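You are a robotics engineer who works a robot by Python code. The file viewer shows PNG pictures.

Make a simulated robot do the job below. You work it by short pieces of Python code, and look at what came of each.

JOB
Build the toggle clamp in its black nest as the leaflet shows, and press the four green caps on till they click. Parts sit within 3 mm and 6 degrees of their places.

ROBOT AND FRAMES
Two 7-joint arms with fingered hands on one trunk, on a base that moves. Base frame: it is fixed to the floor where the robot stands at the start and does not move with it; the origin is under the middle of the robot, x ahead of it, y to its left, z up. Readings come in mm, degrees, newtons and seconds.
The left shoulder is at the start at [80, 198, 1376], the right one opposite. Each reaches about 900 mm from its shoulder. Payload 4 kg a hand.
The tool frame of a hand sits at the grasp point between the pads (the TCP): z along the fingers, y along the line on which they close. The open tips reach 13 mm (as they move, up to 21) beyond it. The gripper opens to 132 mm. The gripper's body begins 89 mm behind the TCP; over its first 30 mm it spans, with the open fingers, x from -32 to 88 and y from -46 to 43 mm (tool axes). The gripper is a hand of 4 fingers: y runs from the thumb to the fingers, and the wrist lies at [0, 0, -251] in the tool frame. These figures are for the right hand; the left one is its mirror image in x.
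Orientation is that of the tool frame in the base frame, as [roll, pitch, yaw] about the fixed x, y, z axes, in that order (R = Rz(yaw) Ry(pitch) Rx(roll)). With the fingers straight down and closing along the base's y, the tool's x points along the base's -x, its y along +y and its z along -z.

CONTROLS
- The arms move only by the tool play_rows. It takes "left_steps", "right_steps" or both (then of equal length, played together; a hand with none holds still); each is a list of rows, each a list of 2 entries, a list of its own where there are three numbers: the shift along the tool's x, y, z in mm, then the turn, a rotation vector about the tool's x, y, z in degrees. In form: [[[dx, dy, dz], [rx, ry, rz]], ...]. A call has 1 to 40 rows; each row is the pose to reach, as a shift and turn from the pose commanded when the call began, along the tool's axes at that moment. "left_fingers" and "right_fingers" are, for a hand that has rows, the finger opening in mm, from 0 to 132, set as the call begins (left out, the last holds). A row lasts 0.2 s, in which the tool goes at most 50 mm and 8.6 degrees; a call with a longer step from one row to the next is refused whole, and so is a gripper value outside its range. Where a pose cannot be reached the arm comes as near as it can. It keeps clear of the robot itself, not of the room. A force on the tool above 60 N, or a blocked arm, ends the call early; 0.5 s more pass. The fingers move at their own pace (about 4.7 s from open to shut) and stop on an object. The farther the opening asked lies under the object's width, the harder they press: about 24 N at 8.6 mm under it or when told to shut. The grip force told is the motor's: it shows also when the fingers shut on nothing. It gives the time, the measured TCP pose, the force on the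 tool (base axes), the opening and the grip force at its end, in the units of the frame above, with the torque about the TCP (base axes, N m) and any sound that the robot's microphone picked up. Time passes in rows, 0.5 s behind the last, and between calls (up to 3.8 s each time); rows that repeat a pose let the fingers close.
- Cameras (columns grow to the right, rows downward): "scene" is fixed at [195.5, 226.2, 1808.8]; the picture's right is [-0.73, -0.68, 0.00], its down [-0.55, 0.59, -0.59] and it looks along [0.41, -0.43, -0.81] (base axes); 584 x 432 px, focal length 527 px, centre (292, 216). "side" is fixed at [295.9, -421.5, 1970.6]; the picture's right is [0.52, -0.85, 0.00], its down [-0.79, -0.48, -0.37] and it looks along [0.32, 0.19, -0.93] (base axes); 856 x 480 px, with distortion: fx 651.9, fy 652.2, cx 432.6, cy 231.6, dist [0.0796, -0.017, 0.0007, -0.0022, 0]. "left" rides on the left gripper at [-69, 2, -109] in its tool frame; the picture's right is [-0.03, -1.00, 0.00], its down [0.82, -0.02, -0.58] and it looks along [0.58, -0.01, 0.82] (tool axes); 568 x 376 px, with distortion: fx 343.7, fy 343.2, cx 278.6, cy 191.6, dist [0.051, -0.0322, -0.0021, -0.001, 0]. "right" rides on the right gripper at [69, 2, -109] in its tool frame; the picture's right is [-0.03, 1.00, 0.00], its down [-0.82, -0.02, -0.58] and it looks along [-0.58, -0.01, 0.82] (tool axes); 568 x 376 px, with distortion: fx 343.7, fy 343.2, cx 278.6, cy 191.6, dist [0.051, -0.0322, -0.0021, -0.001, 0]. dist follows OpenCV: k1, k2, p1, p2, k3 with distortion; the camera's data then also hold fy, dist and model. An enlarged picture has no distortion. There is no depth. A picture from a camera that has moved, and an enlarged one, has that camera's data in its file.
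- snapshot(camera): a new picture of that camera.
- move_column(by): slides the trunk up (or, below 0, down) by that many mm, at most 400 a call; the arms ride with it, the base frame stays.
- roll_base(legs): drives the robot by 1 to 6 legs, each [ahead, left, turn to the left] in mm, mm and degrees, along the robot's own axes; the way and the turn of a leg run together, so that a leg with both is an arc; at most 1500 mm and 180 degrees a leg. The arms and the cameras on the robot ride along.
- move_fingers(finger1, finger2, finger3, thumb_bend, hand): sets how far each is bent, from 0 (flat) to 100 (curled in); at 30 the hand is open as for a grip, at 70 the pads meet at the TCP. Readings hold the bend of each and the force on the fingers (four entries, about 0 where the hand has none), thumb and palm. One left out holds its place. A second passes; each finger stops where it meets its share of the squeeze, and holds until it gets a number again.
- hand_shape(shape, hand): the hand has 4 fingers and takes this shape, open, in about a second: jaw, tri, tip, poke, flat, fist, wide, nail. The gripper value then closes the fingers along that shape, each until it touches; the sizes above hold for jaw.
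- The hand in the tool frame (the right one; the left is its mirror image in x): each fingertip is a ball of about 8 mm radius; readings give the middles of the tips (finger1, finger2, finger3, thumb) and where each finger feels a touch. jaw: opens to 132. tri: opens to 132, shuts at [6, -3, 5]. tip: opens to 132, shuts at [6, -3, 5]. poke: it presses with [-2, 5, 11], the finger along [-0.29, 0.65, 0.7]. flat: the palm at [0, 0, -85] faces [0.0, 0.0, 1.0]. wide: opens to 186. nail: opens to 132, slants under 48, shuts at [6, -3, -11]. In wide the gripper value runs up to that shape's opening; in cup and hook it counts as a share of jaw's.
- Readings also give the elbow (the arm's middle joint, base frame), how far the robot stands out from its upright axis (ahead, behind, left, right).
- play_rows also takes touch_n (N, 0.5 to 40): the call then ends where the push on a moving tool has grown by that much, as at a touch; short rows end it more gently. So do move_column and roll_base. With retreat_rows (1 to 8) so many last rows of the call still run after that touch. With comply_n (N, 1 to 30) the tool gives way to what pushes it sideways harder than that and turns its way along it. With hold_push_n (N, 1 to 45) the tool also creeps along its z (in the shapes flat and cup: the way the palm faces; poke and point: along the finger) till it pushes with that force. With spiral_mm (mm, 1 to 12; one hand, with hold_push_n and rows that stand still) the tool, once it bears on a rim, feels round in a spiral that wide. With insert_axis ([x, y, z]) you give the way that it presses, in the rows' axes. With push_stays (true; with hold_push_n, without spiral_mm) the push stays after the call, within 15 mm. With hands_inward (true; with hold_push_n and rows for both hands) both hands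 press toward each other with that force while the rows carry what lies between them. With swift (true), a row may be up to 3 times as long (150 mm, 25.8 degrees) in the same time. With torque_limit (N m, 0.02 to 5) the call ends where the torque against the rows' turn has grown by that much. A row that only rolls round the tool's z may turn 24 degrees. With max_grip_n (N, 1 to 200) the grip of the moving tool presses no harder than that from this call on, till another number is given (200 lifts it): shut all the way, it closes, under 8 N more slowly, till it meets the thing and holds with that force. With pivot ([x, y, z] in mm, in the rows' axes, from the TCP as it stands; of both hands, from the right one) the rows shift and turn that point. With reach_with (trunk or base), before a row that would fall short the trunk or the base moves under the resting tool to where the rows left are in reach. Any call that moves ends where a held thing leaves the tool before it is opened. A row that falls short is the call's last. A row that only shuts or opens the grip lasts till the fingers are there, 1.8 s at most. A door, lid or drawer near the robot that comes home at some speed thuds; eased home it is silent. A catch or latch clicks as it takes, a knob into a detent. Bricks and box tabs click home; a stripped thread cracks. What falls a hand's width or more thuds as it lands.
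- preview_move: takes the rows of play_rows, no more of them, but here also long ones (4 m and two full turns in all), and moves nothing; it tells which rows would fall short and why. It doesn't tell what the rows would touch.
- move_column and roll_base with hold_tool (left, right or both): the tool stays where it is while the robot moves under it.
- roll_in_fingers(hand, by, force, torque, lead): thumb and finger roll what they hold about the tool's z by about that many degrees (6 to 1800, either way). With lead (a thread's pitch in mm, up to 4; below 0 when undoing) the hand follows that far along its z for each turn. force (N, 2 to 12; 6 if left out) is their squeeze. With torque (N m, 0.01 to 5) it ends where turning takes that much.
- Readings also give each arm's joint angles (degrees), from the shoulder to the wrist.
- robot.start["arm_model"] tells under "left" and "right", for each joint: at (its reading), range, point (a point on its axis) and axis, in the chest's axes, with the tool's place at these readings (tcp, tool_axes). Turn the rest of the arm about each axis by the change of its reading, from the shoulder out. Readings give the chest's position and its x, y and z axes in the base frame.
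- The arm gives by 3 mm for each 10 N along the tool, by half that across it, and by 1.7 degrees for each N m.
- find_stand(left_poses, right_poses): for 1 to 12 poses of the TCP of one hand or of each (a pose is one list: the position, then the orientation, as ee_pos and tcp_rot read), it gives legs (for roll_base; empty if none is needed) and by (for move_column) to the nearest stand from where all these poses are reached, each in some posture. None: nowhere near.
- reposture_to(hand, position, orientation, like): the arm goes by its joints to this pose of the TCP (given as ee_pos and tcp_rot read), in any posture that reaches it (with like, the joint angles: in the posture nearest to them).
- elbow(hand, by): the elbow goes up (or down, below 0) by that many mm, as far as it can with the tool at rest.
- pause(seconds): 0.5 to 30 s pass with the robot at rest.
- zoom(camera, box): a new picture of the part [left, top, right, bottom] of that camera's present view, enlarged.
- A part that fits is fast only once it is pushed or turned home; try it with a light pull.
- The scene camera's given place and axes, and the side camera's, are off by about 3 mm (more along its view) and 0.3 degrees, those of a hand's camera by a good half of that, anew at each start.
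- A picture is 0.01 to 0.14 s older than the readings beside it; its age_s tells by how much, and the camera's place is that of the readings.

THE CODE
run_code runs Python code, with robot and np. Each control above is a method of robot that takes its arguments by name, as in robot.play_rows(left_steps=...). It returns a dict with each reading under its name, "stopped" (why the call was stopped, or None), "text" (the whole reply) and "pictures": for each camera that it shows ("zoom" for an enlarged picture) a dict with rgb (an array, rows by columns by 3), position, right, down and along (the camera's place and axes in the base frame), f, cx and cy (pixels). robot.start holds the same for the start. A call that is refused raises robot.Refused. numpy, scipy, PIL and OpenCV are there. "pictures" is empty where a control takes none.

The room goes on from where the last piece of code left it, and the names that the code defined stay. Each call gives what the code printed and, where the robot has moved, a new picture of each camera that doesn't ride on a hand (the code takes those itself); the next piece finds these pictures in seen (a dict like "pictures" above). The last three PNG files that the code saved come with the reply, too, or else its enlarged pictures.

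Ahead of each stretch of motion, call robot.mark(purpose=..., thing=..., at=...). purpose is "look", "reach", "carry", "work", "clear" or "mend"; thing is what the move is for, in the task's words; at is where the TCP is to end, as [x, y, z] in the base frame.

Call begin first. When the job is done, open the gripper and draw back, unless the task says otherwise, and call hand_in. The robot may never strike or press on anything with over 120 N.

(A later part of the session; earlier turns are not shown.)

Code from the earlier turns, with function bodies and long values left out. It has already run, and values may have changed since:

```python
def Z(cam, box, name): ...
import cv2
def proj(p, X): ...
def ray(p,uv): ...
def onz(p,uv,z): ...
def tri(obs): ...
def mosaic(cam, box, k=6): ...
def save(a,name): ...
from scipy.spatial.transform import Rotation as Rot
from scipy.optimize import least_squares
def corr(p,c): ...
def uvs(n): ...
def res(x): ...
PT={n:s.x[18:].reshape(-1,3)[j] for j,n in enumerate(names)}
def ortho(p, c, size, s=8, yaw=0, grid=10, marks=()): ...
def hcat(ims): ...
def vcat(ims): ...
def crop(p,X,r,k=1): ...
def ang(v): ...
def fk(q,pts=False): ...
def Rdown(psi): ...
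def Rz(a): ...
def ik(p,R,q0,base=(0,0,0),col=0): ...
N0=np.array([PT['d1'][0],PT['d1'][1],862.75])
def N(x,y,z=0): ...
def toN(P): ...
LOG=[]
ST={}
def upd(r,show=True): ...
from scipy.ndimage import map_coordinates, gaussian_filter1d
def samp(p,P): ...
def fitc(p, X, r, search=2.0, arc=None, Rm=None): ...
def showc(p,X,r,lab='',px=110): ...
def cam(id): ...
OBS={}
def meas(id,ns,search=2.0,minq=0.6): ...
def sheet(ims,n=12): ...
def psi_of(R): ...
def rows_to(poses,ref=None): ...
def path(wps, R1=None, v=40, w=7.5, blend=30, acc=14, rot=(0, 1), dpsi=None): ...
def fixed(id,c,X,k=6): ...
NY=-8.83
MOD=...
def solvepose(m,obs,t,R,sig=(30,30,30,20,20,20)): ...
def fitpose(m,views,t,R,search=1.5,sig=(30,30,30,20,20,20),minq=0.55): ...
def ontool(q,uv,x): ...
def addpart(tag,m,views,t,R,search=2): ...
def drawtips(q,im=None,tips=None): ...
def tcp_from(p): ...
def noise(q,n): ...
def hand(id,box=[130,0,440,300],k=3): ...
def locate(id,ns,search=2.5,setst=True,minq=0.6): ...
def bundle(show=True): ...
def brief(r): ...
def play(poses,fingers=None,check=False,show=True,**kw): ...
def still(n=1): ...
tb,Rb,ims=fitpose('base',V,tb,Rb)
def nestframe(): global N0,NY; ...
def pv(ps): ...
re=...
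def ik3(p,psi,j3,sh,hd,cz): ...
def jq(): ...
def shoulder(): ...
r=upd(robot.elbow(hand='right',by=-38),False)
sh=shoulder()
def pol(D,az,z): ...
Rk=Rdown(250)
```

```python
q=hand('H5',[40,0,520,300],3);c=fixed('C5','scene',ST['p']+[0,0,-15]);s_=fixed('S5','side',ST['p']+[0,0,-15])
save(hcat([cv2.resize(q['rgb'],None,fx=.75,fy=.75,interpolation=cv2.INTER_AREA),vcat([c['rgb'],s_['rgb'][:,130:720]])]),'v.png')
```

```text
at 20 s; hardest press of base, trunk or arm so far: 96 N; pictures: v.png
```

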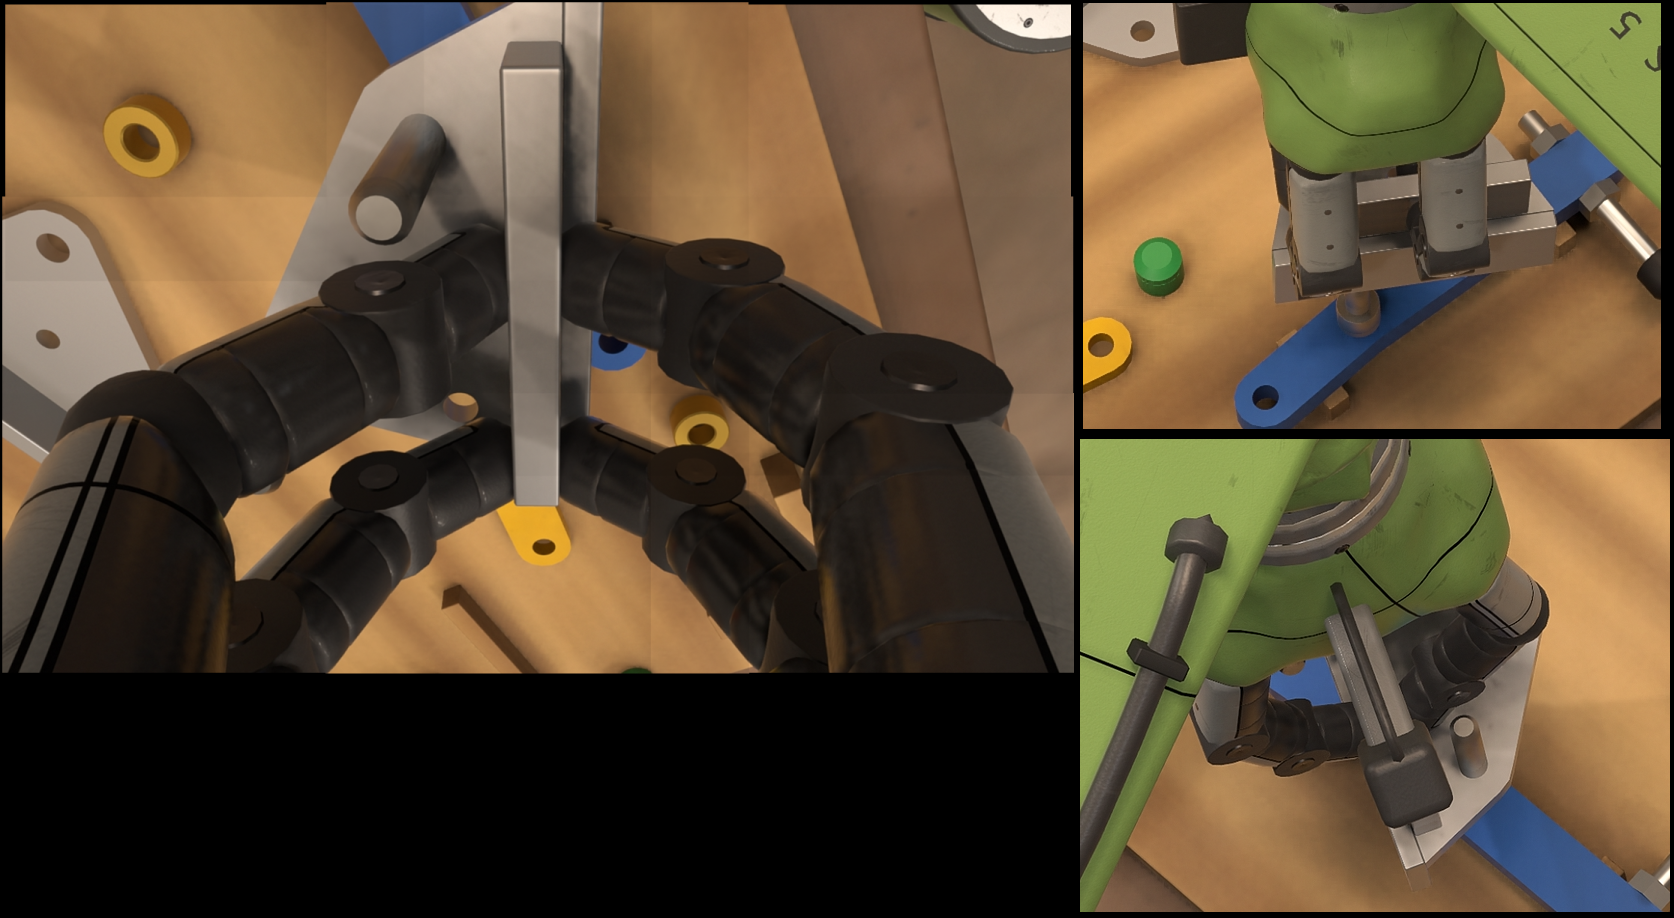

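```python
def edgepts(q,A,B,nrm,w=1.2,n=25):
    # strongest straight edge near the segment A-B, searched along nrm; gives its two ends as pixels
    t=np.arange(-w,w,0.03);s=np.linspace(0,1,n)
    P=A+s[:,None,None]*(B-A)+t[None,:,None]*nrm
    gr=np.linalg.norm(gaussian_filter1d(samp(q,P),3,axis=1,order=1),axis=-1)
    m=len(t);a,b=np.meshgrid(np.arange(m),np.arange(m),indexing='ij')
    idx=np.round(a[...,None]*(1-s)+b[...,None]*s).astype(int)
    sc=np.sqrt(gr[np.arange(n),idx]).mean(-1);i,j=np.unravel_index(sc.argmax(),sc.shape)
    return proj(q,A+t[i]*nrm),proj(q,B+t[j]*nrm)
def segobs(q,seg,t,R,w=1.2):
    a,b=np.array(seg,float);d=(b-a)/np.linalg.norm(b-a);n=np.cross(d,[0,0,1.])
    return edgepts(q,t+R@a,t+R@b,R@n,w)
def back(q,uv,t,R,z):
    o,d=ray(q,uv);o=R.T@(o-t);d=R.T@d;return o+d*(z-o[2])/d[2]
def solve2(pts,lines,t,R,sig=(10,10,10,5,5,5)):
    # pts: (cam, model point, uv); lines: (cam, model segment, (uv, uv))
    def f(x):
        R2=Rot.from_rotvec(np.radians(x[3:])).as_matrix()@R;t2=t+x[:3];r=[]
        for q,m,uv in pts:
            X=t2+R2@np.array(m,float);r+=list((proj(q,X)-uv)*np.linalg.norm(X-q['position'])/q['f']/0.06)
        for q,sg,uv in lines:
            X=t2+np.array(sg,float)@R2.T;a,b=proj(q,X);d=(b-a)/np.linalg.norm(b-a);k=np.linalg.norm(X[0]-q['position'])/q['f']/0.08
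            r+=[((u-a)[0]*d[1]-(u-a)[1]*d[0])*k for u in uv]
        return np.r_[r,x/np.array(sig)]
    s=least_squares(f,np.zeros(6),loss='soft_l1',f_scale=2)
    print('  res',s.fun[:-6]*0.07,'sd',np.sqrt(np.diag(np.linalg.inv(s.jac.T@s.jac))))
    return t+s.x[:3],Rot.from_rotvec(np.radians(s.x[3:])).as_matrix()@R
def cobs(q,m,n,t,R,search=2,**kw):
    X,rr,ql=fitc(q,t+R@np.array(MOD[m][n][0],float),MOD[m][n][1],search,Rm=R,**kw);print(f'  {n} r={rr:.2f} q={ql:.2f}',end='')
    return [(q,MOD[m][n][0],proj(q,X))] if ql>0.55 else []
def overlay(q,t,R,segs=(),circs=(),im=None,col=(255,0,0)):
    im=q['rgb'].copy() if im is None else im
    P=[np.array(a,float)+s*(np.array(b,float)-a) for a,b in segs for s in np.linspace(0,1,max(3,int(np.linalg.norm(np.array(b,float)-a)/1.5)))]
    P+=[np.array(c,float)+[r*np.cos(a),r*np.sin(a),0] for c,r in circs for a in np.radians(np.arange(0,360,15))]
    for u in proj(q,t+np.array(P)@R.T):cv2.circle(im,(int(round(u[0]*4)),int(round(u[1]*4))),3,col,-1,cv2.LINE_AA,2)
    return im
def rpy(R):return Rot.from_matrix(R).as_euler('xyz',degrees=True)
SEG0=[[(-11.2,-60,20),(-11.2,5,20)],[(-18.8,-25,20),(-18.8,5,20)],[(-18,8,20),(-12,8,20)],[(-18,-64,20),(-12,-64,20)],[(-18,-64,0),(-12,-64,0)],[(-24.4,-68,0),(-24.4,-45,0)]]
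q3=cam('H3');SEG0+=[[back(q3,(200,115),tb,Rb,0),back(q3,(125,295),tb,Rb,0)],[back(q3,(245,71),tb,Rb,0),back(q3,(340,18),tb,Rb,0)]]
SEGb=[[back(q3,u,tb,Rb,sg[0][2]) for u in segobs(q3,sg,tb,Rb,0.7)] for sg in SEG0];print(np.array(SEGb).reshape(-1,6))
ims=locate('H5',['s2','tA','t1','l1','s1'],3);q=cam('H5')
R=q['tR']@Rdown(270).T;t=q['tp']-R@[-15,-13.7,17.1]
t,R=solve2([(q,MOD['base']['B'][0],np.array([378,217])/.75),(q,(0,0,0),np.array([461,407])/.75),(q,(-15,8,20),np.array([536,505])/.75),(q,(-15,-64,20),np.array([530,68])/.75),(s_,MOD['base']['B'][0],np.array([1463-1080+130,726-436]))],[],t,R)
for it in range(2):
    t,R=solve2(cobs(q,'base','B',t,R)+cobs(q,'base','b1',t,R)+cobs(s_,'base','B',t,R),[(q,sg,segobs(q,sg,t,R,0.6)) for sg in SEGb],t,R)
IH=(q['tR'].T@(t-q['tp']),q['tR'].T@R);print('tcp in plate',R.T@(q['tp']-t),'in-hand turn',rpy(Rdown(270)@IH[1]))
save(hcat([overlay(q,t,R,SEGb,MOD['base'].values())[:720,300:900],overlay(c,t,R,SEGb+[[(-24.4,16,0),(-24.4,-72,0)],[(-24.4,16,-24),(-24.4,-72,-24)]])]),'v.png')
```

```text
[[-11.45 -60.    20.   -11.45   5.    20.  ]
 [-18.72 -25.    20.   -18.75   5.    20.  ]
 [-18.     7.86  20.   -12.     7.83  20.  ]
 [-18.   -63.66  20.   -12.   -63.66  20.  ]
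 [-18.   -63.99   0.   -12.   -63.99   0.  ]
 [-24.56 -68.     0.   -24.62 -45.     0.  ]
 [ 11.72 -56.67   0.    24.29 -35.78   0.  ]
 [  5.76 -60.91   0.    -5.22 -65.88   0.  ]]
locate ['s2', 'tA', 't1', 'l1', 's1'] res [ 0.03 -0.15 -0.12 -0.19  0.15  3.84 -0.08 -0.01  0.02  0.04] tcp [531.79 -79.55 950.28] vs est [ 0.59  1.15 -0.62]
  res [ 0.17  0.27 -0.02 -0.05  0.02  0.06 -0.01 -0.03  0.68  0.09] sd [0.1  0.11 0.16 0.17 0.16 0.06]
  B r=2.77 q=1.00  b1 r=3.43 q=0.93  B r=2.73 q=1.00  res [ 0.07  0.08  0.01  0.03  0.41  0.02 -0.08 -0.05 -0.04  0.06 -0.    0.01 -0.01 -0.   -0.01  0.03 -0.    0.03 -0.    0.03  0.   -0.02] sd [0.04 0.04 0.09 0.08 0.09 0.05]
  B r=2.74 q=1.00  b1 r=3.41 q=0.92  B r=2.73 q=1.00  res [ 0.07  0.08 -0.    0.02  0.41  0.02 -0.09 -0.05 -0.07  0.08 -0.   -0.   -0.   -0.    0.    0.04  0.02  0.02  0.    0.01 -0.01 -0.  ] sd [0.04 0.04 0.09 0.08 0.09 0.05]
tcp in plate [-14.38 -13.78  16.2 ] in-hand turn [ 0.69  1.12 -0.86]
at 20 s; hardest press of base, trunk or arm so far: 96 N; pictures: v.png
```

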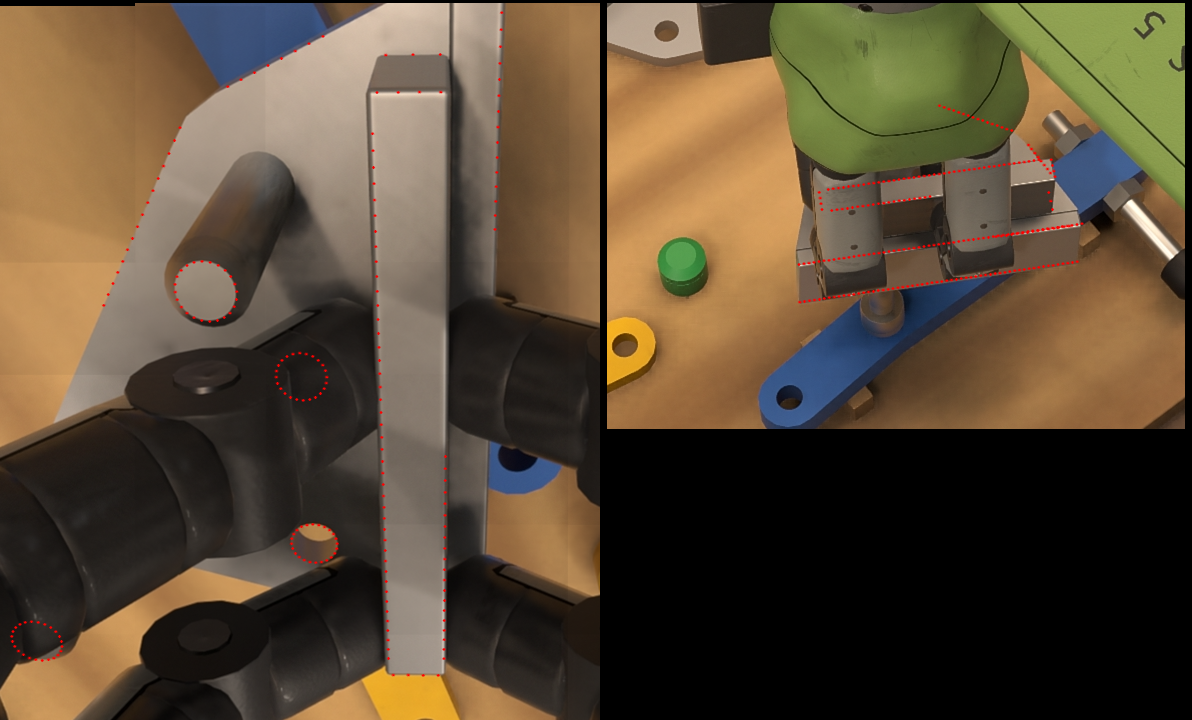

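```python
OBS.pop(('H5','t1'),None)
def tool_for(t,R):
    Rt=R@IH[1].T;return np.array(t)-Rt@IH[0],Rt
T,Rt=tool_for(N(0,0,6),Rz(NY));Hh=tool_for(N(-0.5,0,31),Rz(NY))[0]
robot.mark(purpose='carry',thing='grey base plate onto the two dowels of the nest',at=[float(v) for v in T])
r=play(path([[570,-130,948],[552,-240,935],Hh+[0,0,8],Hh],Rt,v=16,acc=4,blend=50,rot=(0,0.8)),check=True);jq()
q=hand('H6',[40,0,520,330],3);c=fixed('C6','scene',N(0,-20,25));s_=fixed('S6','side',N(0,-20,25))
t=q['tp']+q['tR']@IH[0];R=q['tR']@IH[1]
FL=[[(-24.4,16,0),(-24.4,-72,0)],[(-24.4,16,-24),(-24.4,-72,-24)]]
save(hcat([cv2.resize(q['rgb'],None,fx=.75,fy=.75,interpolation=cv2.INTER_AREA),vcat([overlay(c,t,R,SEGb+FL,MOD['base'].values()),overlay(s_,t,R,SEGb+FL,MOD['base'].values())[:,130:720]])]),'v.png')
```

```text
time: 25.2 | ee_pos: [485.5, -313.5, 912.7] | contact_force: [-0.3, -0.1, -3.0] | torque: [0.06, 0.01, 0.0] | finger_gap: 4.5 | grasp_force: 23.7 | bend: [69.0, 70.0, 70.0, 69.0] | finger forces: [24.9, 20.2, 19.3, 0.1, 25.8, 0.0] | fingertips: [[18.0, 9.3, 5.3], [-18.2, 9.6, 3.1], [-17.2, -8.5, 5.1], [18.6, -6.2, 4.5]] | touch: [[19.1, 5.3, 5.9], [-17.9, 3.7, 3.9], [-18.8, -4.3, 4.6], [18.6, -2.6, 3.7]] | hardest press of base, trunk or arm so far: 96 N | stops so far: 1
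  rows 21 stopped None read-aim [-1.65  1.6   0.35] [-0.35  0.37 -0.39]
   q [44.0, -24.6, 67.2, 61.5, 133.2, 128.8, -70.0] chest z 1378.4
at 25 s; hardest press of base, trunk or arm so far: 96 N; pictures: scene, side, v.png
```

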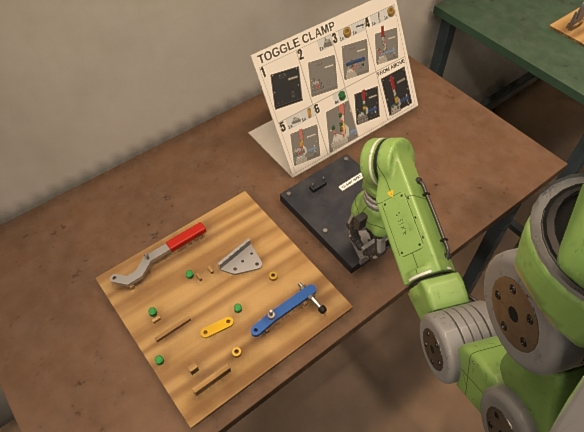

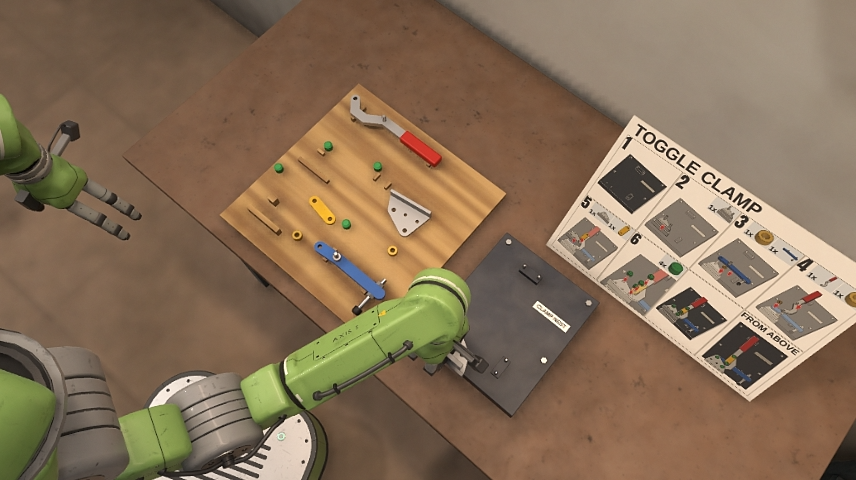

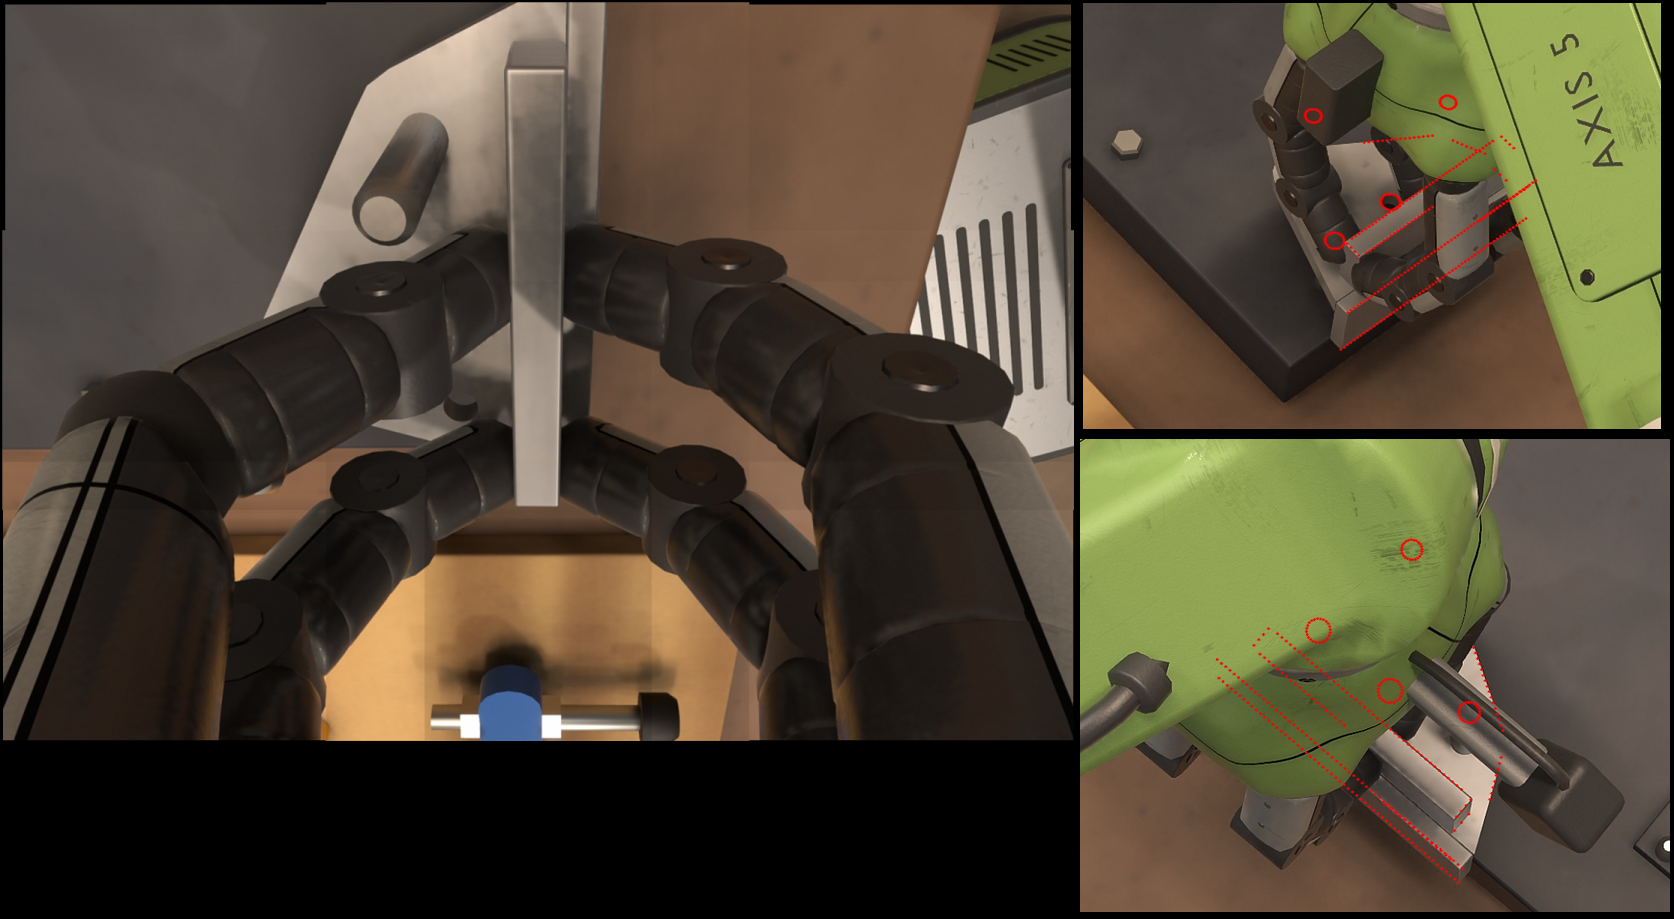

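```python
for it in range(2):
    t,R=solve2(cobs(q,'base','B',t,R),[(q,sg,segobs(q,sg,t,R,0.8)) for sg in SEGb],t,R,sig=(1,1,.3,1,1,1))
IH=(q['tR'].T@(t-q['tp']),q['tR'].T@R);print('hand only: plate',toN(t),rpy(Rz(-NY)@R))
SS=[[(-11.45,-60,20),(-11.45,-40,20)],[(-18.72,-60,20),(-18.72,-40,20)],SEGb[3],[(-24.5,-68,0),(-24.5,-42,0)],[(-6,-66.23,0),(-16,-70.76,0)],[(19,-44.57,0),(22.5,-38.75,0)]]
SC=[[(-11.45,3,20),(-11.45,-16,20)],[(-18.72,3,20),(-18.72,-16,20)],SEGb[2]]
for w in (1.5,0.6):
    t,R=solve2(cobs(c,'base','b2',t,R),[(s_,sg,segobs(s_,sg,t,R,w)) for sg in SS]+[(c,sg,segobs(c,sg,t,R,w)) for sg in SC],t,R,sig=(2,2,2,.1,.1,.2))
print('plate in nest',toN(t),rpy(Rz(-NY)@R))
save(hcat([cv2.resize(overlay(c,t,R,SC+FL,MOD['base'].values())[120:380,180:440],None,fx=2,fy=2),cv2.resize(overlay(s_,t,R,SS)[200:460,380:640],None,fx=2,fy=2)]),'v.png')
```

```text
B r=2.75 q=1.00  res [-0.01 -0.    0.01 -0.01 -0.01 -0.02 -0.    0.01  0.01  0.02 -0.44  0.05  0.   -0.03  0.    0.02 -0.02 -0.03] sd [0.06 0.05 0.1  0.08 0.11 0.06]
  B r=2.75 q=1.00  res [-0.01  0.    0.01 -0.02 -0.03  0.    0.01  0.01  0.01  0.02 -0.47  0.02 -0.   -0.05  0.01  0.02 -0.01 -0.04] sd [0.06 0.05 0.1  0.08 0.11 0.06]
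hand only: plate [-1.84  0.13 31.14] [-0.53  0.01 -0.69]
  b2 r=3.31 q=0.73  res [-0.01  0.05  0.03  0.05 -0.13 -0.08 -0.02 -0.05  0.06  0.15  0.02  0.01  0.02  0.05  0.1   0.21 -0.13 -0.02  0.06  0.05] sd [0.06 0.05 0.11 0.08 0.09 0.07]
  b2 r=3.30 q=0.72  res [ 0.01  0.07  0.02  0.03 -0.13 -0.05 -0.04 -0.03  0.04  0.13 -0.    0.    0.    0.06  0.09  0.19 -0.14 -0.06  0.05  0.05] sd [0.06 0.05 0.11 0.08 0.08 0.07]
plate in nest [-1.41  0.06 30.62] [-0.61  0.14 -0.98]
at 25 s; hardest press of base, trunk or arm so far: 96 N; pictures: v.png
```

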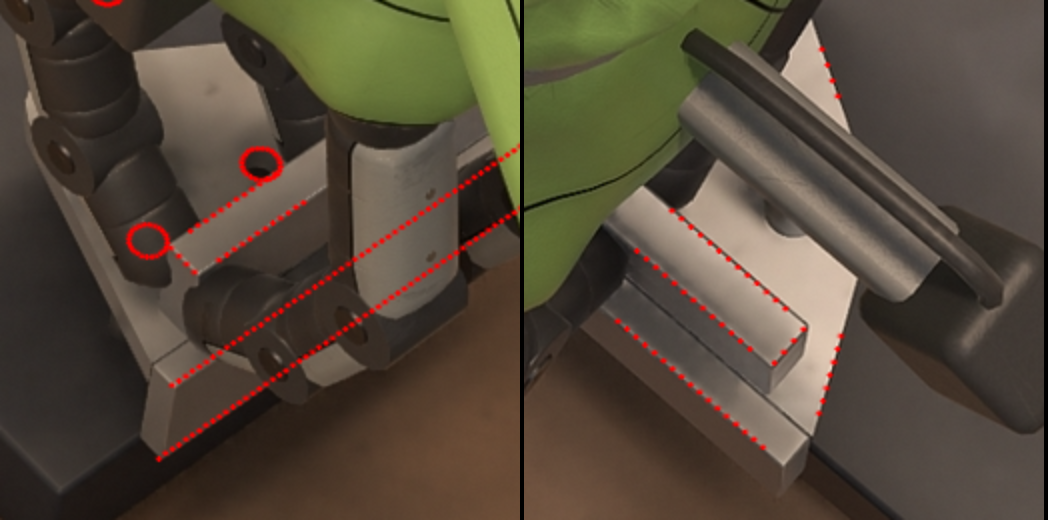

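```python
def setIH(t,R):
    global IH
    IH=(ST['R'].T@(t-ST['p']),ST['R'].T@R)
setIH(t,Rz(0.1)@R)
P1,Rt=tool_for(N(-0.3,0,26),Rz(NY));P2=tool_for(N(-0.2,0,15),Rz(NY))[0]
r=play(path([P1,P2],Rt,v=4,acc=4,rot=(0,0.45),blend=2),touch_n=3)
def meas_base(k):
    global t,R,c,s_
    c=fixed('C'+k,'scene',N(0,-20,25));s_=fixed('S'+k,'side',N(0,-40,25))
    t=ST['p']+ST['R']@IH[0];R=ST['R']@IH[1]
    for w in (1.5,0.6):
        t,R=solve2(cobs(c,'base','b2',t,R),[(s_,sg,segobs(s_,sg,t,R,w)) for sg in SS]+[(c,sg,segobs(c,sg,t,R,w)) for sg in SC],t,R,sig=(2,2,2,.2,.2,.3))
    print('plate in nest',toN(t),rpy(Rz(-NY)@R))
    save(hcat([cv2.resize(overlay(c,t,R,SC+FL,MOD['base'].values())[140:400,180:440],None,fx=2,fy=2),cv2.resize(overlay(s_,t,R,SS)[170:430,330:590],None,fx=2,fy=2)]),'v.png')
meas_base('7')
```

```text
time: 26.5 | ee_pos: [488.5, -314.6, 907.3] | contact_force: [0.1, -0.1, -3.0] | torque: [0.05, 0.05, -0.02] | finger_gap: 4.7 | grasp_force: 24.1 | bend: [69.0, 70.0, 70.0, 69.0] | finger forces: [25.0, 20.3, 19.4, 0.0, 26.0, 0.0] | fingertips: [[18.0, 9.3, 5.3], [-18.2, 9.6, 3.1], [-17.2, -8.5, 5.1], [18.6, -6.2, 4.5]] | touch: [[18.1, 5.3, 4.8], [-17.5, 4.1, 3.9], [-18.6, -4.0, 4.8], [18.2, -3.2, 4.4]] | hardest press of base, trunk or arm so far: 96 N | stops so far: 1 | stopped in row 4 (right hand): the force on the tool changed by as much as was asked; the commanded pose now lies on the row's line, as far along as the tool got
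  rows 5 stopped stopped in row 4 (right hand): the force on the tool changed by as much as was asked; the commanded pose now lies on the row's line, as far along as the tool got read-aim [ 0.89  0.36 10.57] [-0.02 -0.08 -0.16]
  b2 r=3.29 q=0.83  res [ 0.06  0.14  0.03  0.09 -0.13 -0.04 -0.06 -0.05  0.07  0.15  0.01  0.01  0.02  0.05  0.01  0.3  -0.1  -0.    0.06  0.06] sd [0.06 0.05 0.13 0.11 0.12 0.07]
  b2 r=3.29 q=0.82  res [ 0.08  0.13  0.04  0.08 -0.12 -0.06 -0.05 -0.05  0.04  0.16  0.02 -0.01  0.01  0.07 -0.    0.32 -0.08 -0.05  0.04  0.04] sd [0.06 0.05 0.12 0.11 0.12 0.07]
plate in nest [ 1.07 -0.28 24.75] [-0.15  0.05 -0.35]
at 26 s; hardest press of base, trunk or arm so far: 96 N; pictures: scene, side, v.png
```

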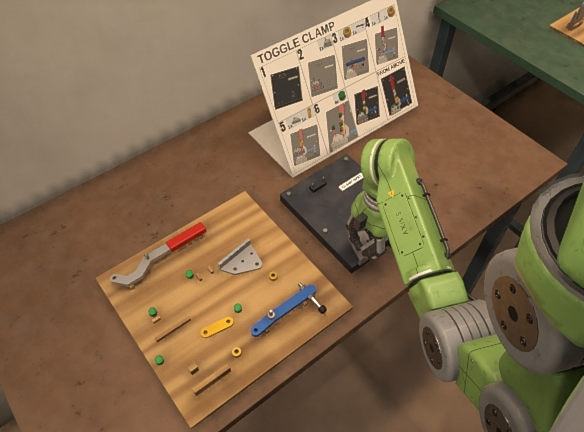

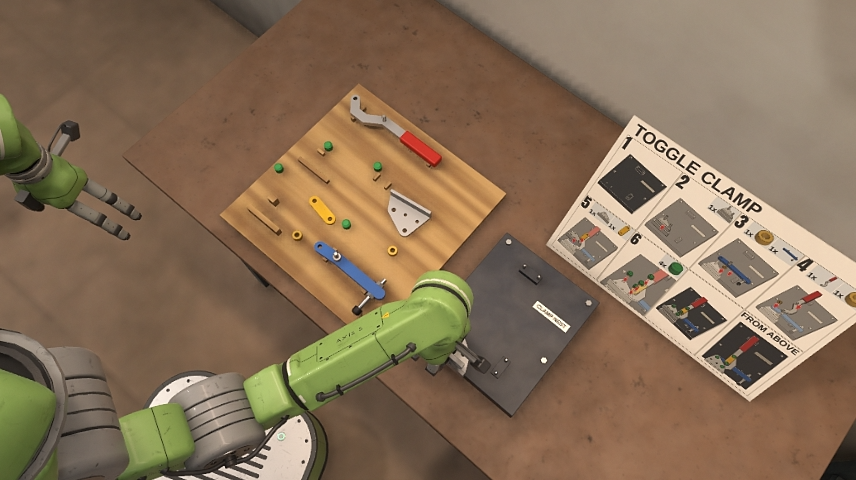

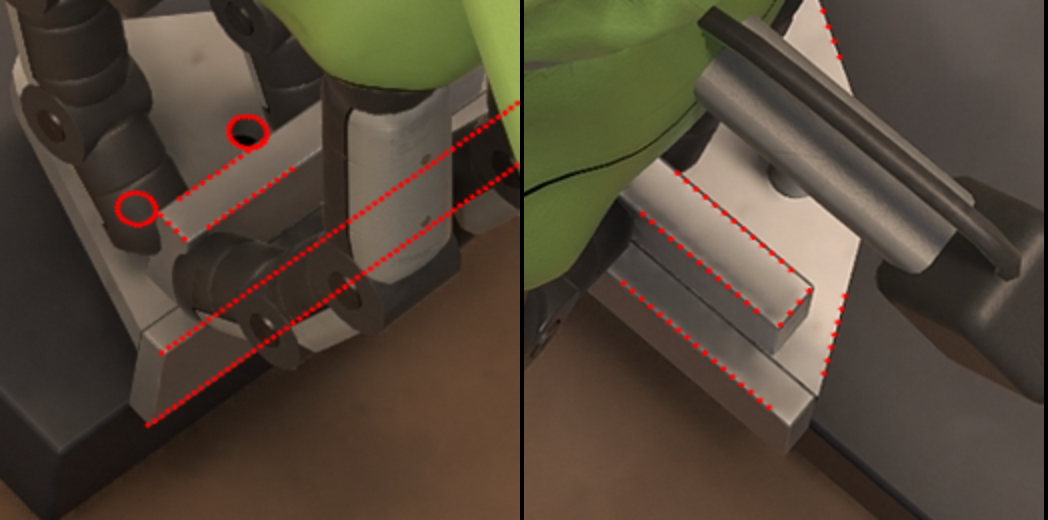

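```python
setIH(t,R)
P1,Rt=tool_for(N(-0.2,0,24.9),Rz(NY));P2=tool_for(N(-0.2,0,15),Rz(NY))[0]
r=play([(P1,Rt)]+[(P1+(P2-P1)*s,Rt) for s in (0.12,0.35,0.7,1)],touch_n=4)
meas_base('8')
```

```text
time: 27.9 | ee_pos: [487.5, -315.8, 905.4] | contact_force: [-0.8, 0.7, -2.9] | torque: [0.03, -0.01, 0.0] | finger_gap: 5.0 | grasp_force: 24.1 | bend: [69.0, 70.0, 70.0, 69.0] | finger forces: [25.0, 20.5, 19.3, 0.1, 26.1, 0.1] | fingertips: [[18.6, 9.8, 4.2], [-18.2, 9.6, 3.1], [-17.2, -8.5, 5.1], [18.6, -6.2, 4.5]] | touch: [[19.1, 5.4, 4.8], [-18.4, 4.7, 4.5], [-19.6, -4.2, 5.1], [17.6, -3.7, 3.8]] | hardest press of base, trunk or arm so far: 96 N | stops so far: 1 | stopped in row 5 (right hand): the force on the tool changed by as much as was asked; the commanded pose now lies on the row's line, as far along as the tool got
  rows 5 stopped stopped in row 5 (right hand): the force on the tool changed by as much as was asked; the commanded pose now lies on the row's line, as far along as the tool got read-aim [ 0.92 -1.22  7.9 ] [ 0.33 -0.16  0.11]
  b2 r=3.31 q=0.86  res [ 0.05 -0.01  0.05  0.06 -0.12 -0.08 -0.01  0.01  0.02  0.06 -0.   -0.04 -0.03 -0.01  0.07  0.1  -0.17 -0.09  0.02 -0.1 ] sd [0.06 0.05 0.11 0.1  0.12 0.07]
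  b2 r=3.30 q=0.87  res [ 0.01  0.02 -0.2  -0.24 -0.02  0.03 -0.   -0.01  0.12  0.1  -0.01 -0.09 -0.03 -0.04  0.04  0.06 -0.16 -0.14  0.07 -0.11] sd [0.06 0.05 0.12 0.1  0.12 0.08]
plate in nest [-0.4  -0.62 23.75] [0.31 0.12 0.49]
at 28 s; hardest press of base, trunk or arm so far: 96 N; pictures: scene, side, v.png
```

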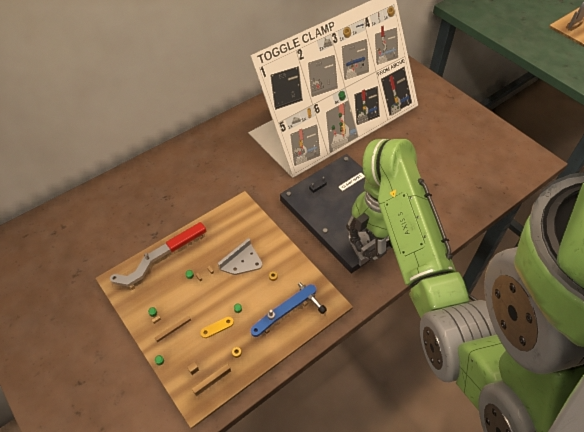

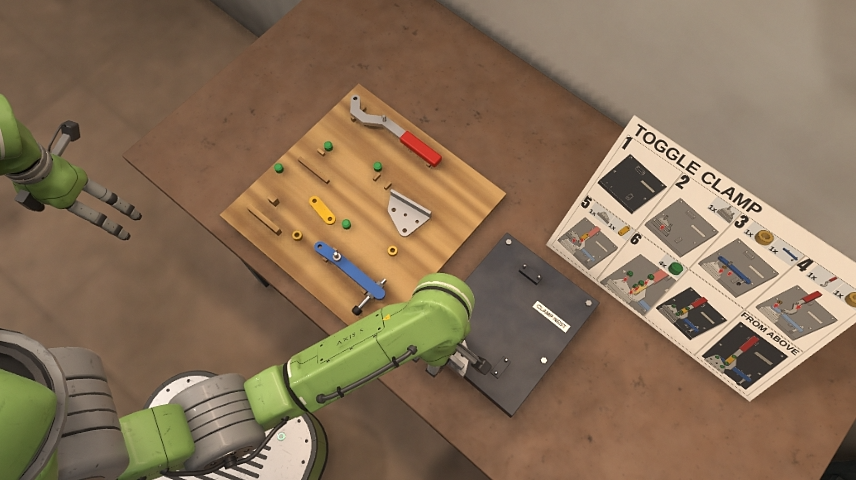

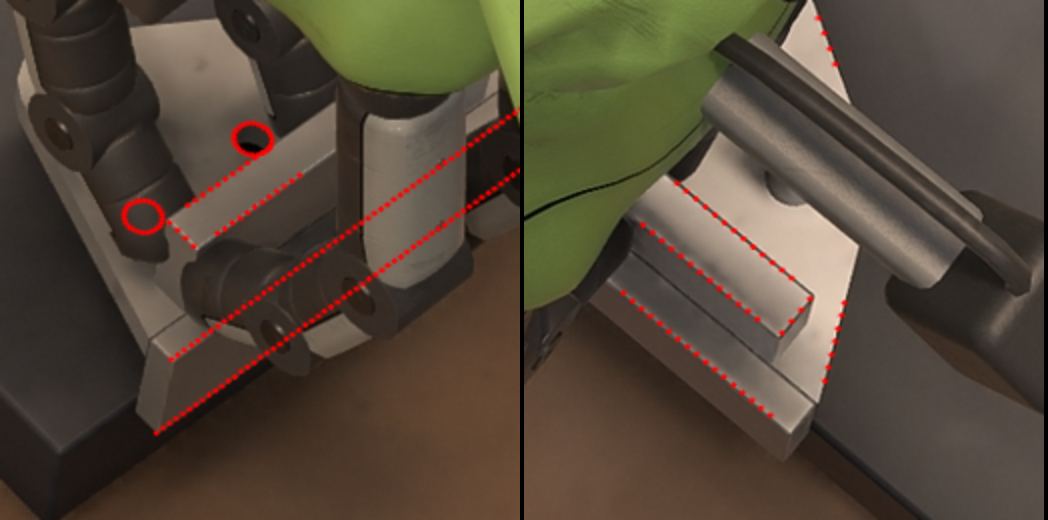

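```python
qs=cam('Ts')
for sg in ([(-18.3,20,0),(-18.3,-75,0)],):
    for i in ('Ts','H0','Tc1'):print(i,[back(cam(i),u,N0,Rz(NY),0) for u in segobs(cam(i),sg if i!='Tc1' else [(-18.3,-40,0),(-18.3,-100,0)],N0,Rz(NY),1.5)])
q3=cam('H3');print('flange inner',[back(q3,u,tb,Rb,0) for u in segobs(q3,[(-19,-70,0),(-19,-65,0)],tb,Rb,0.8)])
q=hand('H8',[130,0,440,260],3);t2=q['tp']+q['tR']@IH[0];R2=q['tR']@IH[1]
for w in (2,0.7):
    t2,R2=solve2(cobs(q,'base','B',t2,R2),[(q,sg,segobs(q,sg,t2,R2,w)) for sg in SEGb],t2,R2,sig=(2,2,1,1,1,1))
print('tcp in plate',R2.T@(q['tp']-t2),'in-hand turn',rpy(Rdown(270)@q['tR'].T@R2))
for r_ in LOG[-3:]:print(r_['right_joint angles'],r_['right_tcp_rot'],r_['chest position'])
save(hcat([ortho(qs,N(-12,-13,0),(40,30),12,yaw=NY),ortho(s_,N(-19,-72,0),(30,30),12,yaw=NY),crop(c,N(-19,16,0),45,4)]),'v.png')
```

```text
Ts [array([-17.34,  20.  ,   0.  ]), array([-17.28, -75.  ,   0.  ])]
H0 [array([-17.28,  20.  ,   0.  ]), array([-17.34, -75.  ,   0.  ])]
Tc1 [array([-17.31, -40.  ,   0.  ]), array([ -17.37, -100.  ,    0.  ])]
flange inner [array([-19.08, -70.  ,   0.  ]), array([-19.05, -65.  ,   0.  ])]
  B r=2.79 q=1.00  res [ 0.   -0.    0.01  0.   -0.02  0.01  0.02 -0.   -0.   -0.01 -1.23  0.16  0.   -0.02  0.03 -0.02  0.01 -0.03] sd [0.06 0.05 0.11 0.08 0.11 0.06]
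  B r=2.75 q=1.00  res [-0.01 -0.    0.    0.01 -0.02 -0.01  0.01  0.01  0.01  0.01  0.05 -0.44 -0.01 -0.03  0.01  0.01 -0.03 -0.02] sd [0.06 0.05 0.11 0.08 0.11 0.06]
tcp in plate [-14.17 -13.79  16.18] in-hand turn [ 0.17  0.92 -1.61]
[44.0, -24.6, 67.2, 61.5, 133.2, 128.8, -70.0] [-179.2, -1.1, -98.4] [45.8, 64.9, 1378.4]
[44.4, -23.5, 65.8, 61.0, 134.7, 127.6, -70.3] [-178.8, -0.3, -97.5] [45.9, 64.7, 1378.4]
[44.9, -23.7, 65.9, 61.0, 135.3, 127.6, -71.4] [-178.7, 0.2, -96.9] [45.9, 64.6, 1378.4]
at 28 s; hardest press of base, trunk or arm so far: 96 N; pictures: v.png
```

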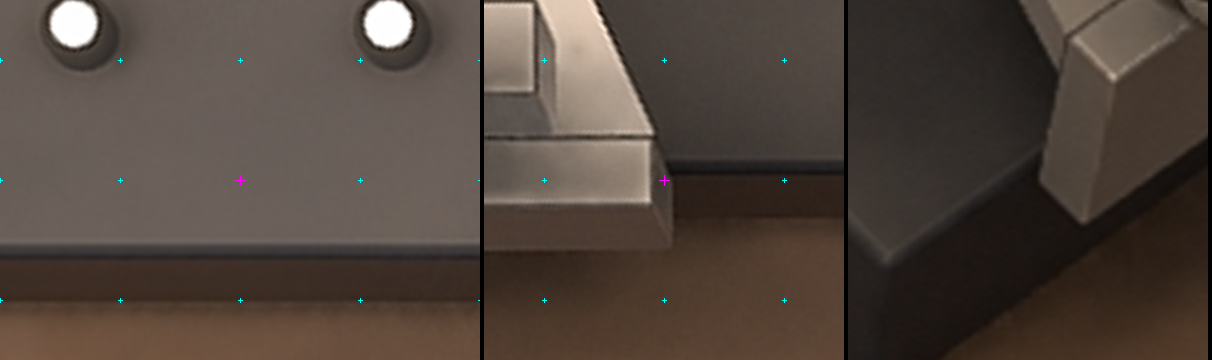

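```python
setIH(t,R)
ps=[tool_for(N(x,0,z),Rz(NY)) for x,z in [(-1.5,24.2),(-1.7,23.5),(-1.6,21),(-1.0,18),(-0.4,15.5),(-0.3,14.5)]]
r=play(ps,touch_n=5)
meas_base('9')
```

```text
time: 29.4 | ee_pos: [486.2, -314.4, 896.6] | contact_force: [-0.4, -0.5, -2.6] | torque: [0.03, -0.01, 0.0] | finger_gap: 5.0 | grasp_force: 24.2 | bend: [69.0, 70.0, 70.0, 69.0] | finger forces: [24.9, 20.6, 19.3, 0.0, 26.1, 0.1] | fingertips: [[18.6, 9.8, 4.2], [-18.2, 9.6, 3.1], [-17.2, -8.5, 5.1], [18.6, -6.2, 4.5]] | touch: [[18.8, 5.0, 4.4], [-18.5, 3.8, 3.9], [-18.8, -4.3, 5.2], [19.1, -2.9, 4.1]] | hardest press of base, trunk or arm so far: 96 N | stops so far: 1
  rows 6 stopped None read-aim [-0.6  -0.47  0.42] [-0.08  0.12  0.09]
  b2 r=3.31 q=0.87  res [-0.02  0.11 -0.23 -0.23 -0.02  0.01 -0.03 -0.03  0.12  0.12 -0.05 -0.04  0.01 -0.02  0.09  0.   -0.13 -0.13  0.07  0.02] sd [0.06 0.06 0.12 0.11 0.13 0.08]
  b2 r=3.30 q=0.88  res [ 0.03  0.08  0.03  0.09 -0.11 -0.08 -0.03 -0.02  0.02  0.09 -0.03 -0.01 -0.01  0.    0.08  0.06 -0.11 -0.09  0.04  0.01] sd [0.06 0.05 0.11 0.1  0.12 0.07]
plate in nest [-0.61  1.1  14.89] [-0.38  0.05 -0.15]
at 29 s; hardest press of base, trunk or arm so far: 96 N; pictures: scene, side, v.png
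```

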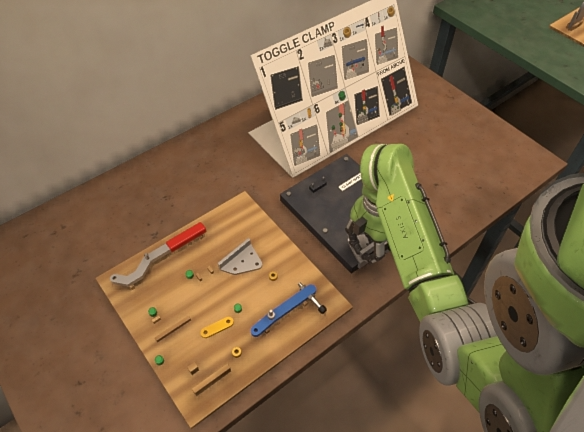

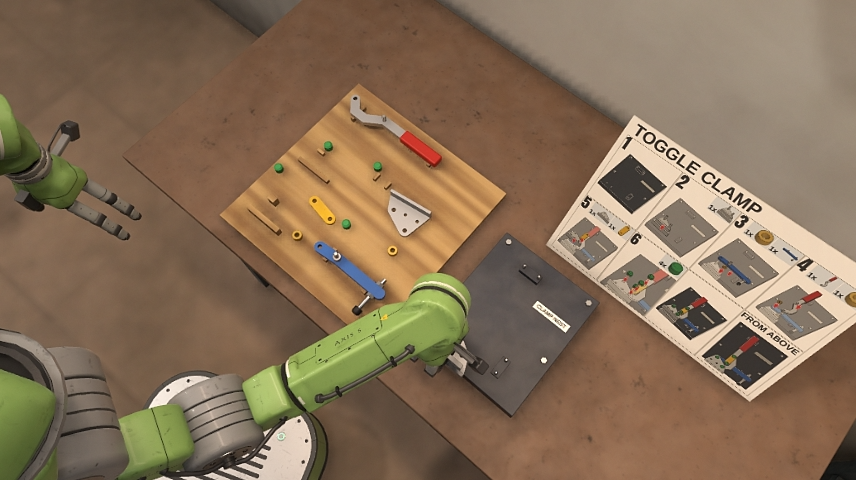

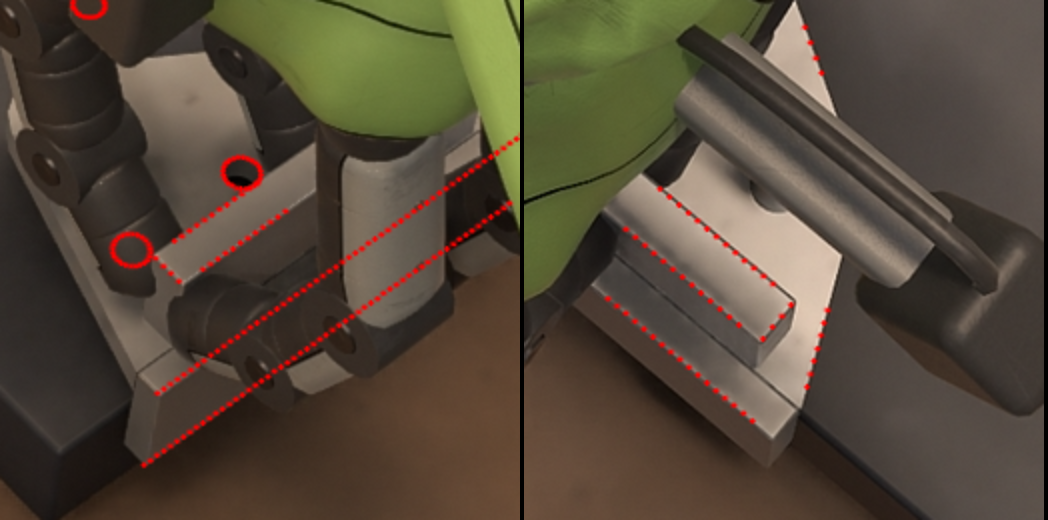

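```python
setIH(t,R)
Rq=Rz(NY)@Rot.from_euler('xyz',[-0.1,0,0],degrees=True).as_matrix()
ps=[tool_for(N(-0.1,0.25,z),Rq) for z in (14.3,13.3,12.3,11.3,10.2,9,7.8,6.6,5.5,4.6)]
r=play(ps,touch_n=8)
meas_base('10')
```

```text
time: 31.6 | ee_pos: [487.8, -314.6, 889.2] | contact_force: [1.3, 0.8, 0.5] | torque: [0.1, 0.04, -0.03] | finger_gap: 4.3 | grasp_force: 23.7 | bend: [69.0, 70.0, 70.0, 69.0] | finger forces: [25.3, 20.2, 19.9, 0.0, 26.5, 0.0] | fingertips: [[18.6, 9.8, 4.2], [-17.7, 9.2, 5.4], [-18.3, -7.7, 5.3], [18.0, -7.2, 4.8]] | touch: [[19.4, 4.6, 5.7], [-18.0, 4.9, 5.0], [-19.1, -3.2, 5.3], [18.2, -2.3, 4.3]] | hardest press of base, trunk or arm so far: 96 N | stops so far: 1
  rows 10 stopped None read-aim [0.71 0.44 3.32] [ 0.11 -0.26  0.03]
  b2 r=3.32 q=0.79  res [ 0.02  0.03  0.03  0.07 -0.14 -0.05  0.01 -0.02 -0.    0.09  0.01  0.01  0.02  0.01  0.14  0.03 -0.1  -0.06  0.05 -0.03] sd [0.06 0.05 0.11 0.1  0.11 0.07]
  b2 r=3.32 q=0.81  res [ 0.03  0.02  0.04  0.08 -0.12 -0.05 -0.   -0.01  0.01  0.08  0.01  0.    0.01  0.    0.09  0.07 -0.11 -0.05  0.08 -0.09] sd [0.06 0.05 0.12 0.1  0.11 0.07]
plate in nest [-0.23 -0.05  6.74] [-0.08  0.05  0.36]
at 32 s; hardest press of base, trunk or arm so far: 96 N; pictures: scene, side, v.png
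```

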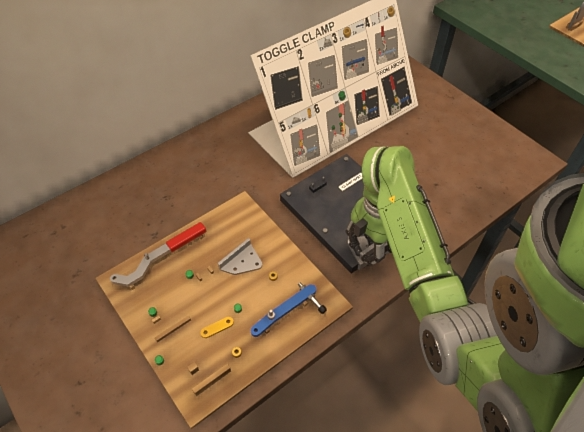

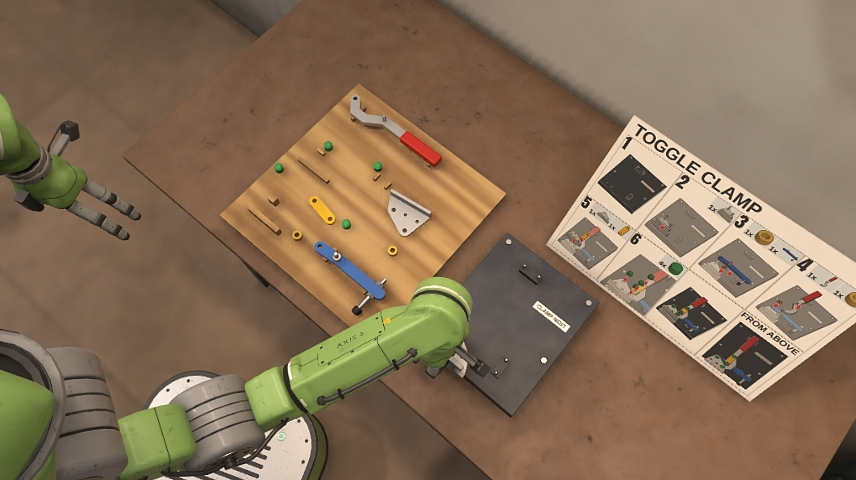

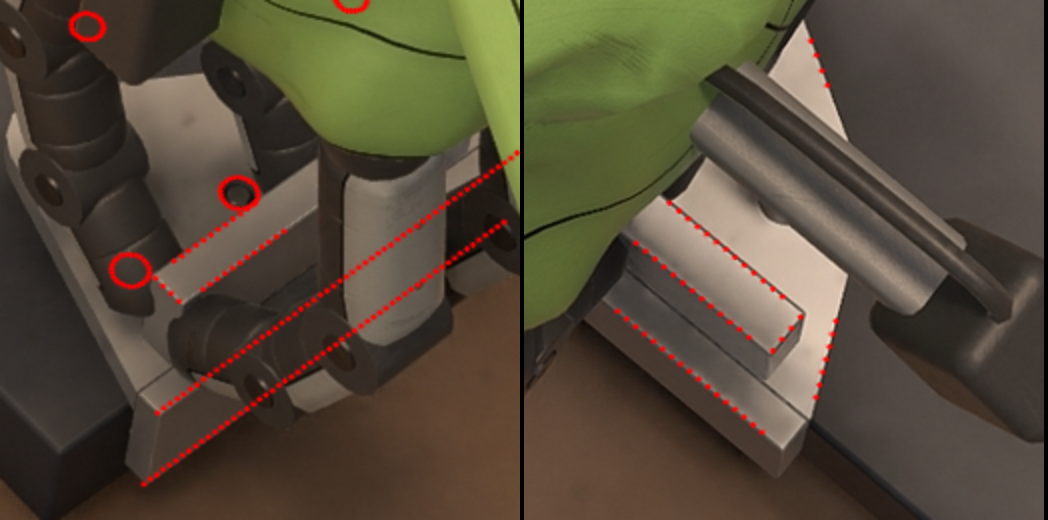

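```python
p=ST['p'].copy()
robot.mark(purpose='clear',thing='grey base plate',at=[float(p[0]),float(p[1]),940])
r=play(still(2),fingers=17,show=False)
r=play(path([p+[0,0,38],p+[25,15,52]],v=14,acc=6,blend=12),show=False);jq()
robot.mark(purpose='reach',thing='first brass spacer',at=[float(PT['s2'][0]),float(PT['s2'][1]),864])
r=upd(robot.hand_shape(shape='tip',hand='right'),False);brief(r)
q=hand('H11',[0,0,568,376],2);c=fixed('C11','scene',N(0,-20,25));s_=fixed('S11','side',N(0,-20,25))
save(hcat([q['rgb'],vcat([c['rgb'],s_['rgb'][:,130:720]])]),'v.png')
```

```text
rows 2 stopped None read-aim [-0.59 -1.12  0.32] [-0.01 -0.21  0.02]
  rows 7 stopped None read-aim [ 0.51 -0.62  0.02] [-0.01 -0.18  0.02]
   q [40.9, -21.4, 69.4, 59.0, 131.0, 133.8, -71.1] chest z 1378.4
time: 35.9 | ee_pos: [512.7, -300.9, 938.1] | contact_force: [0.6, 0.3, -0.2] | torque: [-0.02, 0.01, -0.01] | finger_gap: 122.8 | grasp_force: 0.2 | bend: [31.0, 31.0, 31.0, 33.0] | finger forces: [0.0, 0.0, 0.1, 0.0, 0.1, 0.0] | fingertips: [[18.3, 72.6, 6.1], [-18.6, 73.5, 5.7], [-18.7, -72.9, 6.5], [17.7, -72.9, 6.0]] | hardest press of base, trunk or arm so far: 96 N | stops so far: 1
at 36 s; hardest press of base, trunk or arm so far: 96 N; pictures: scene, side, v.png
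```

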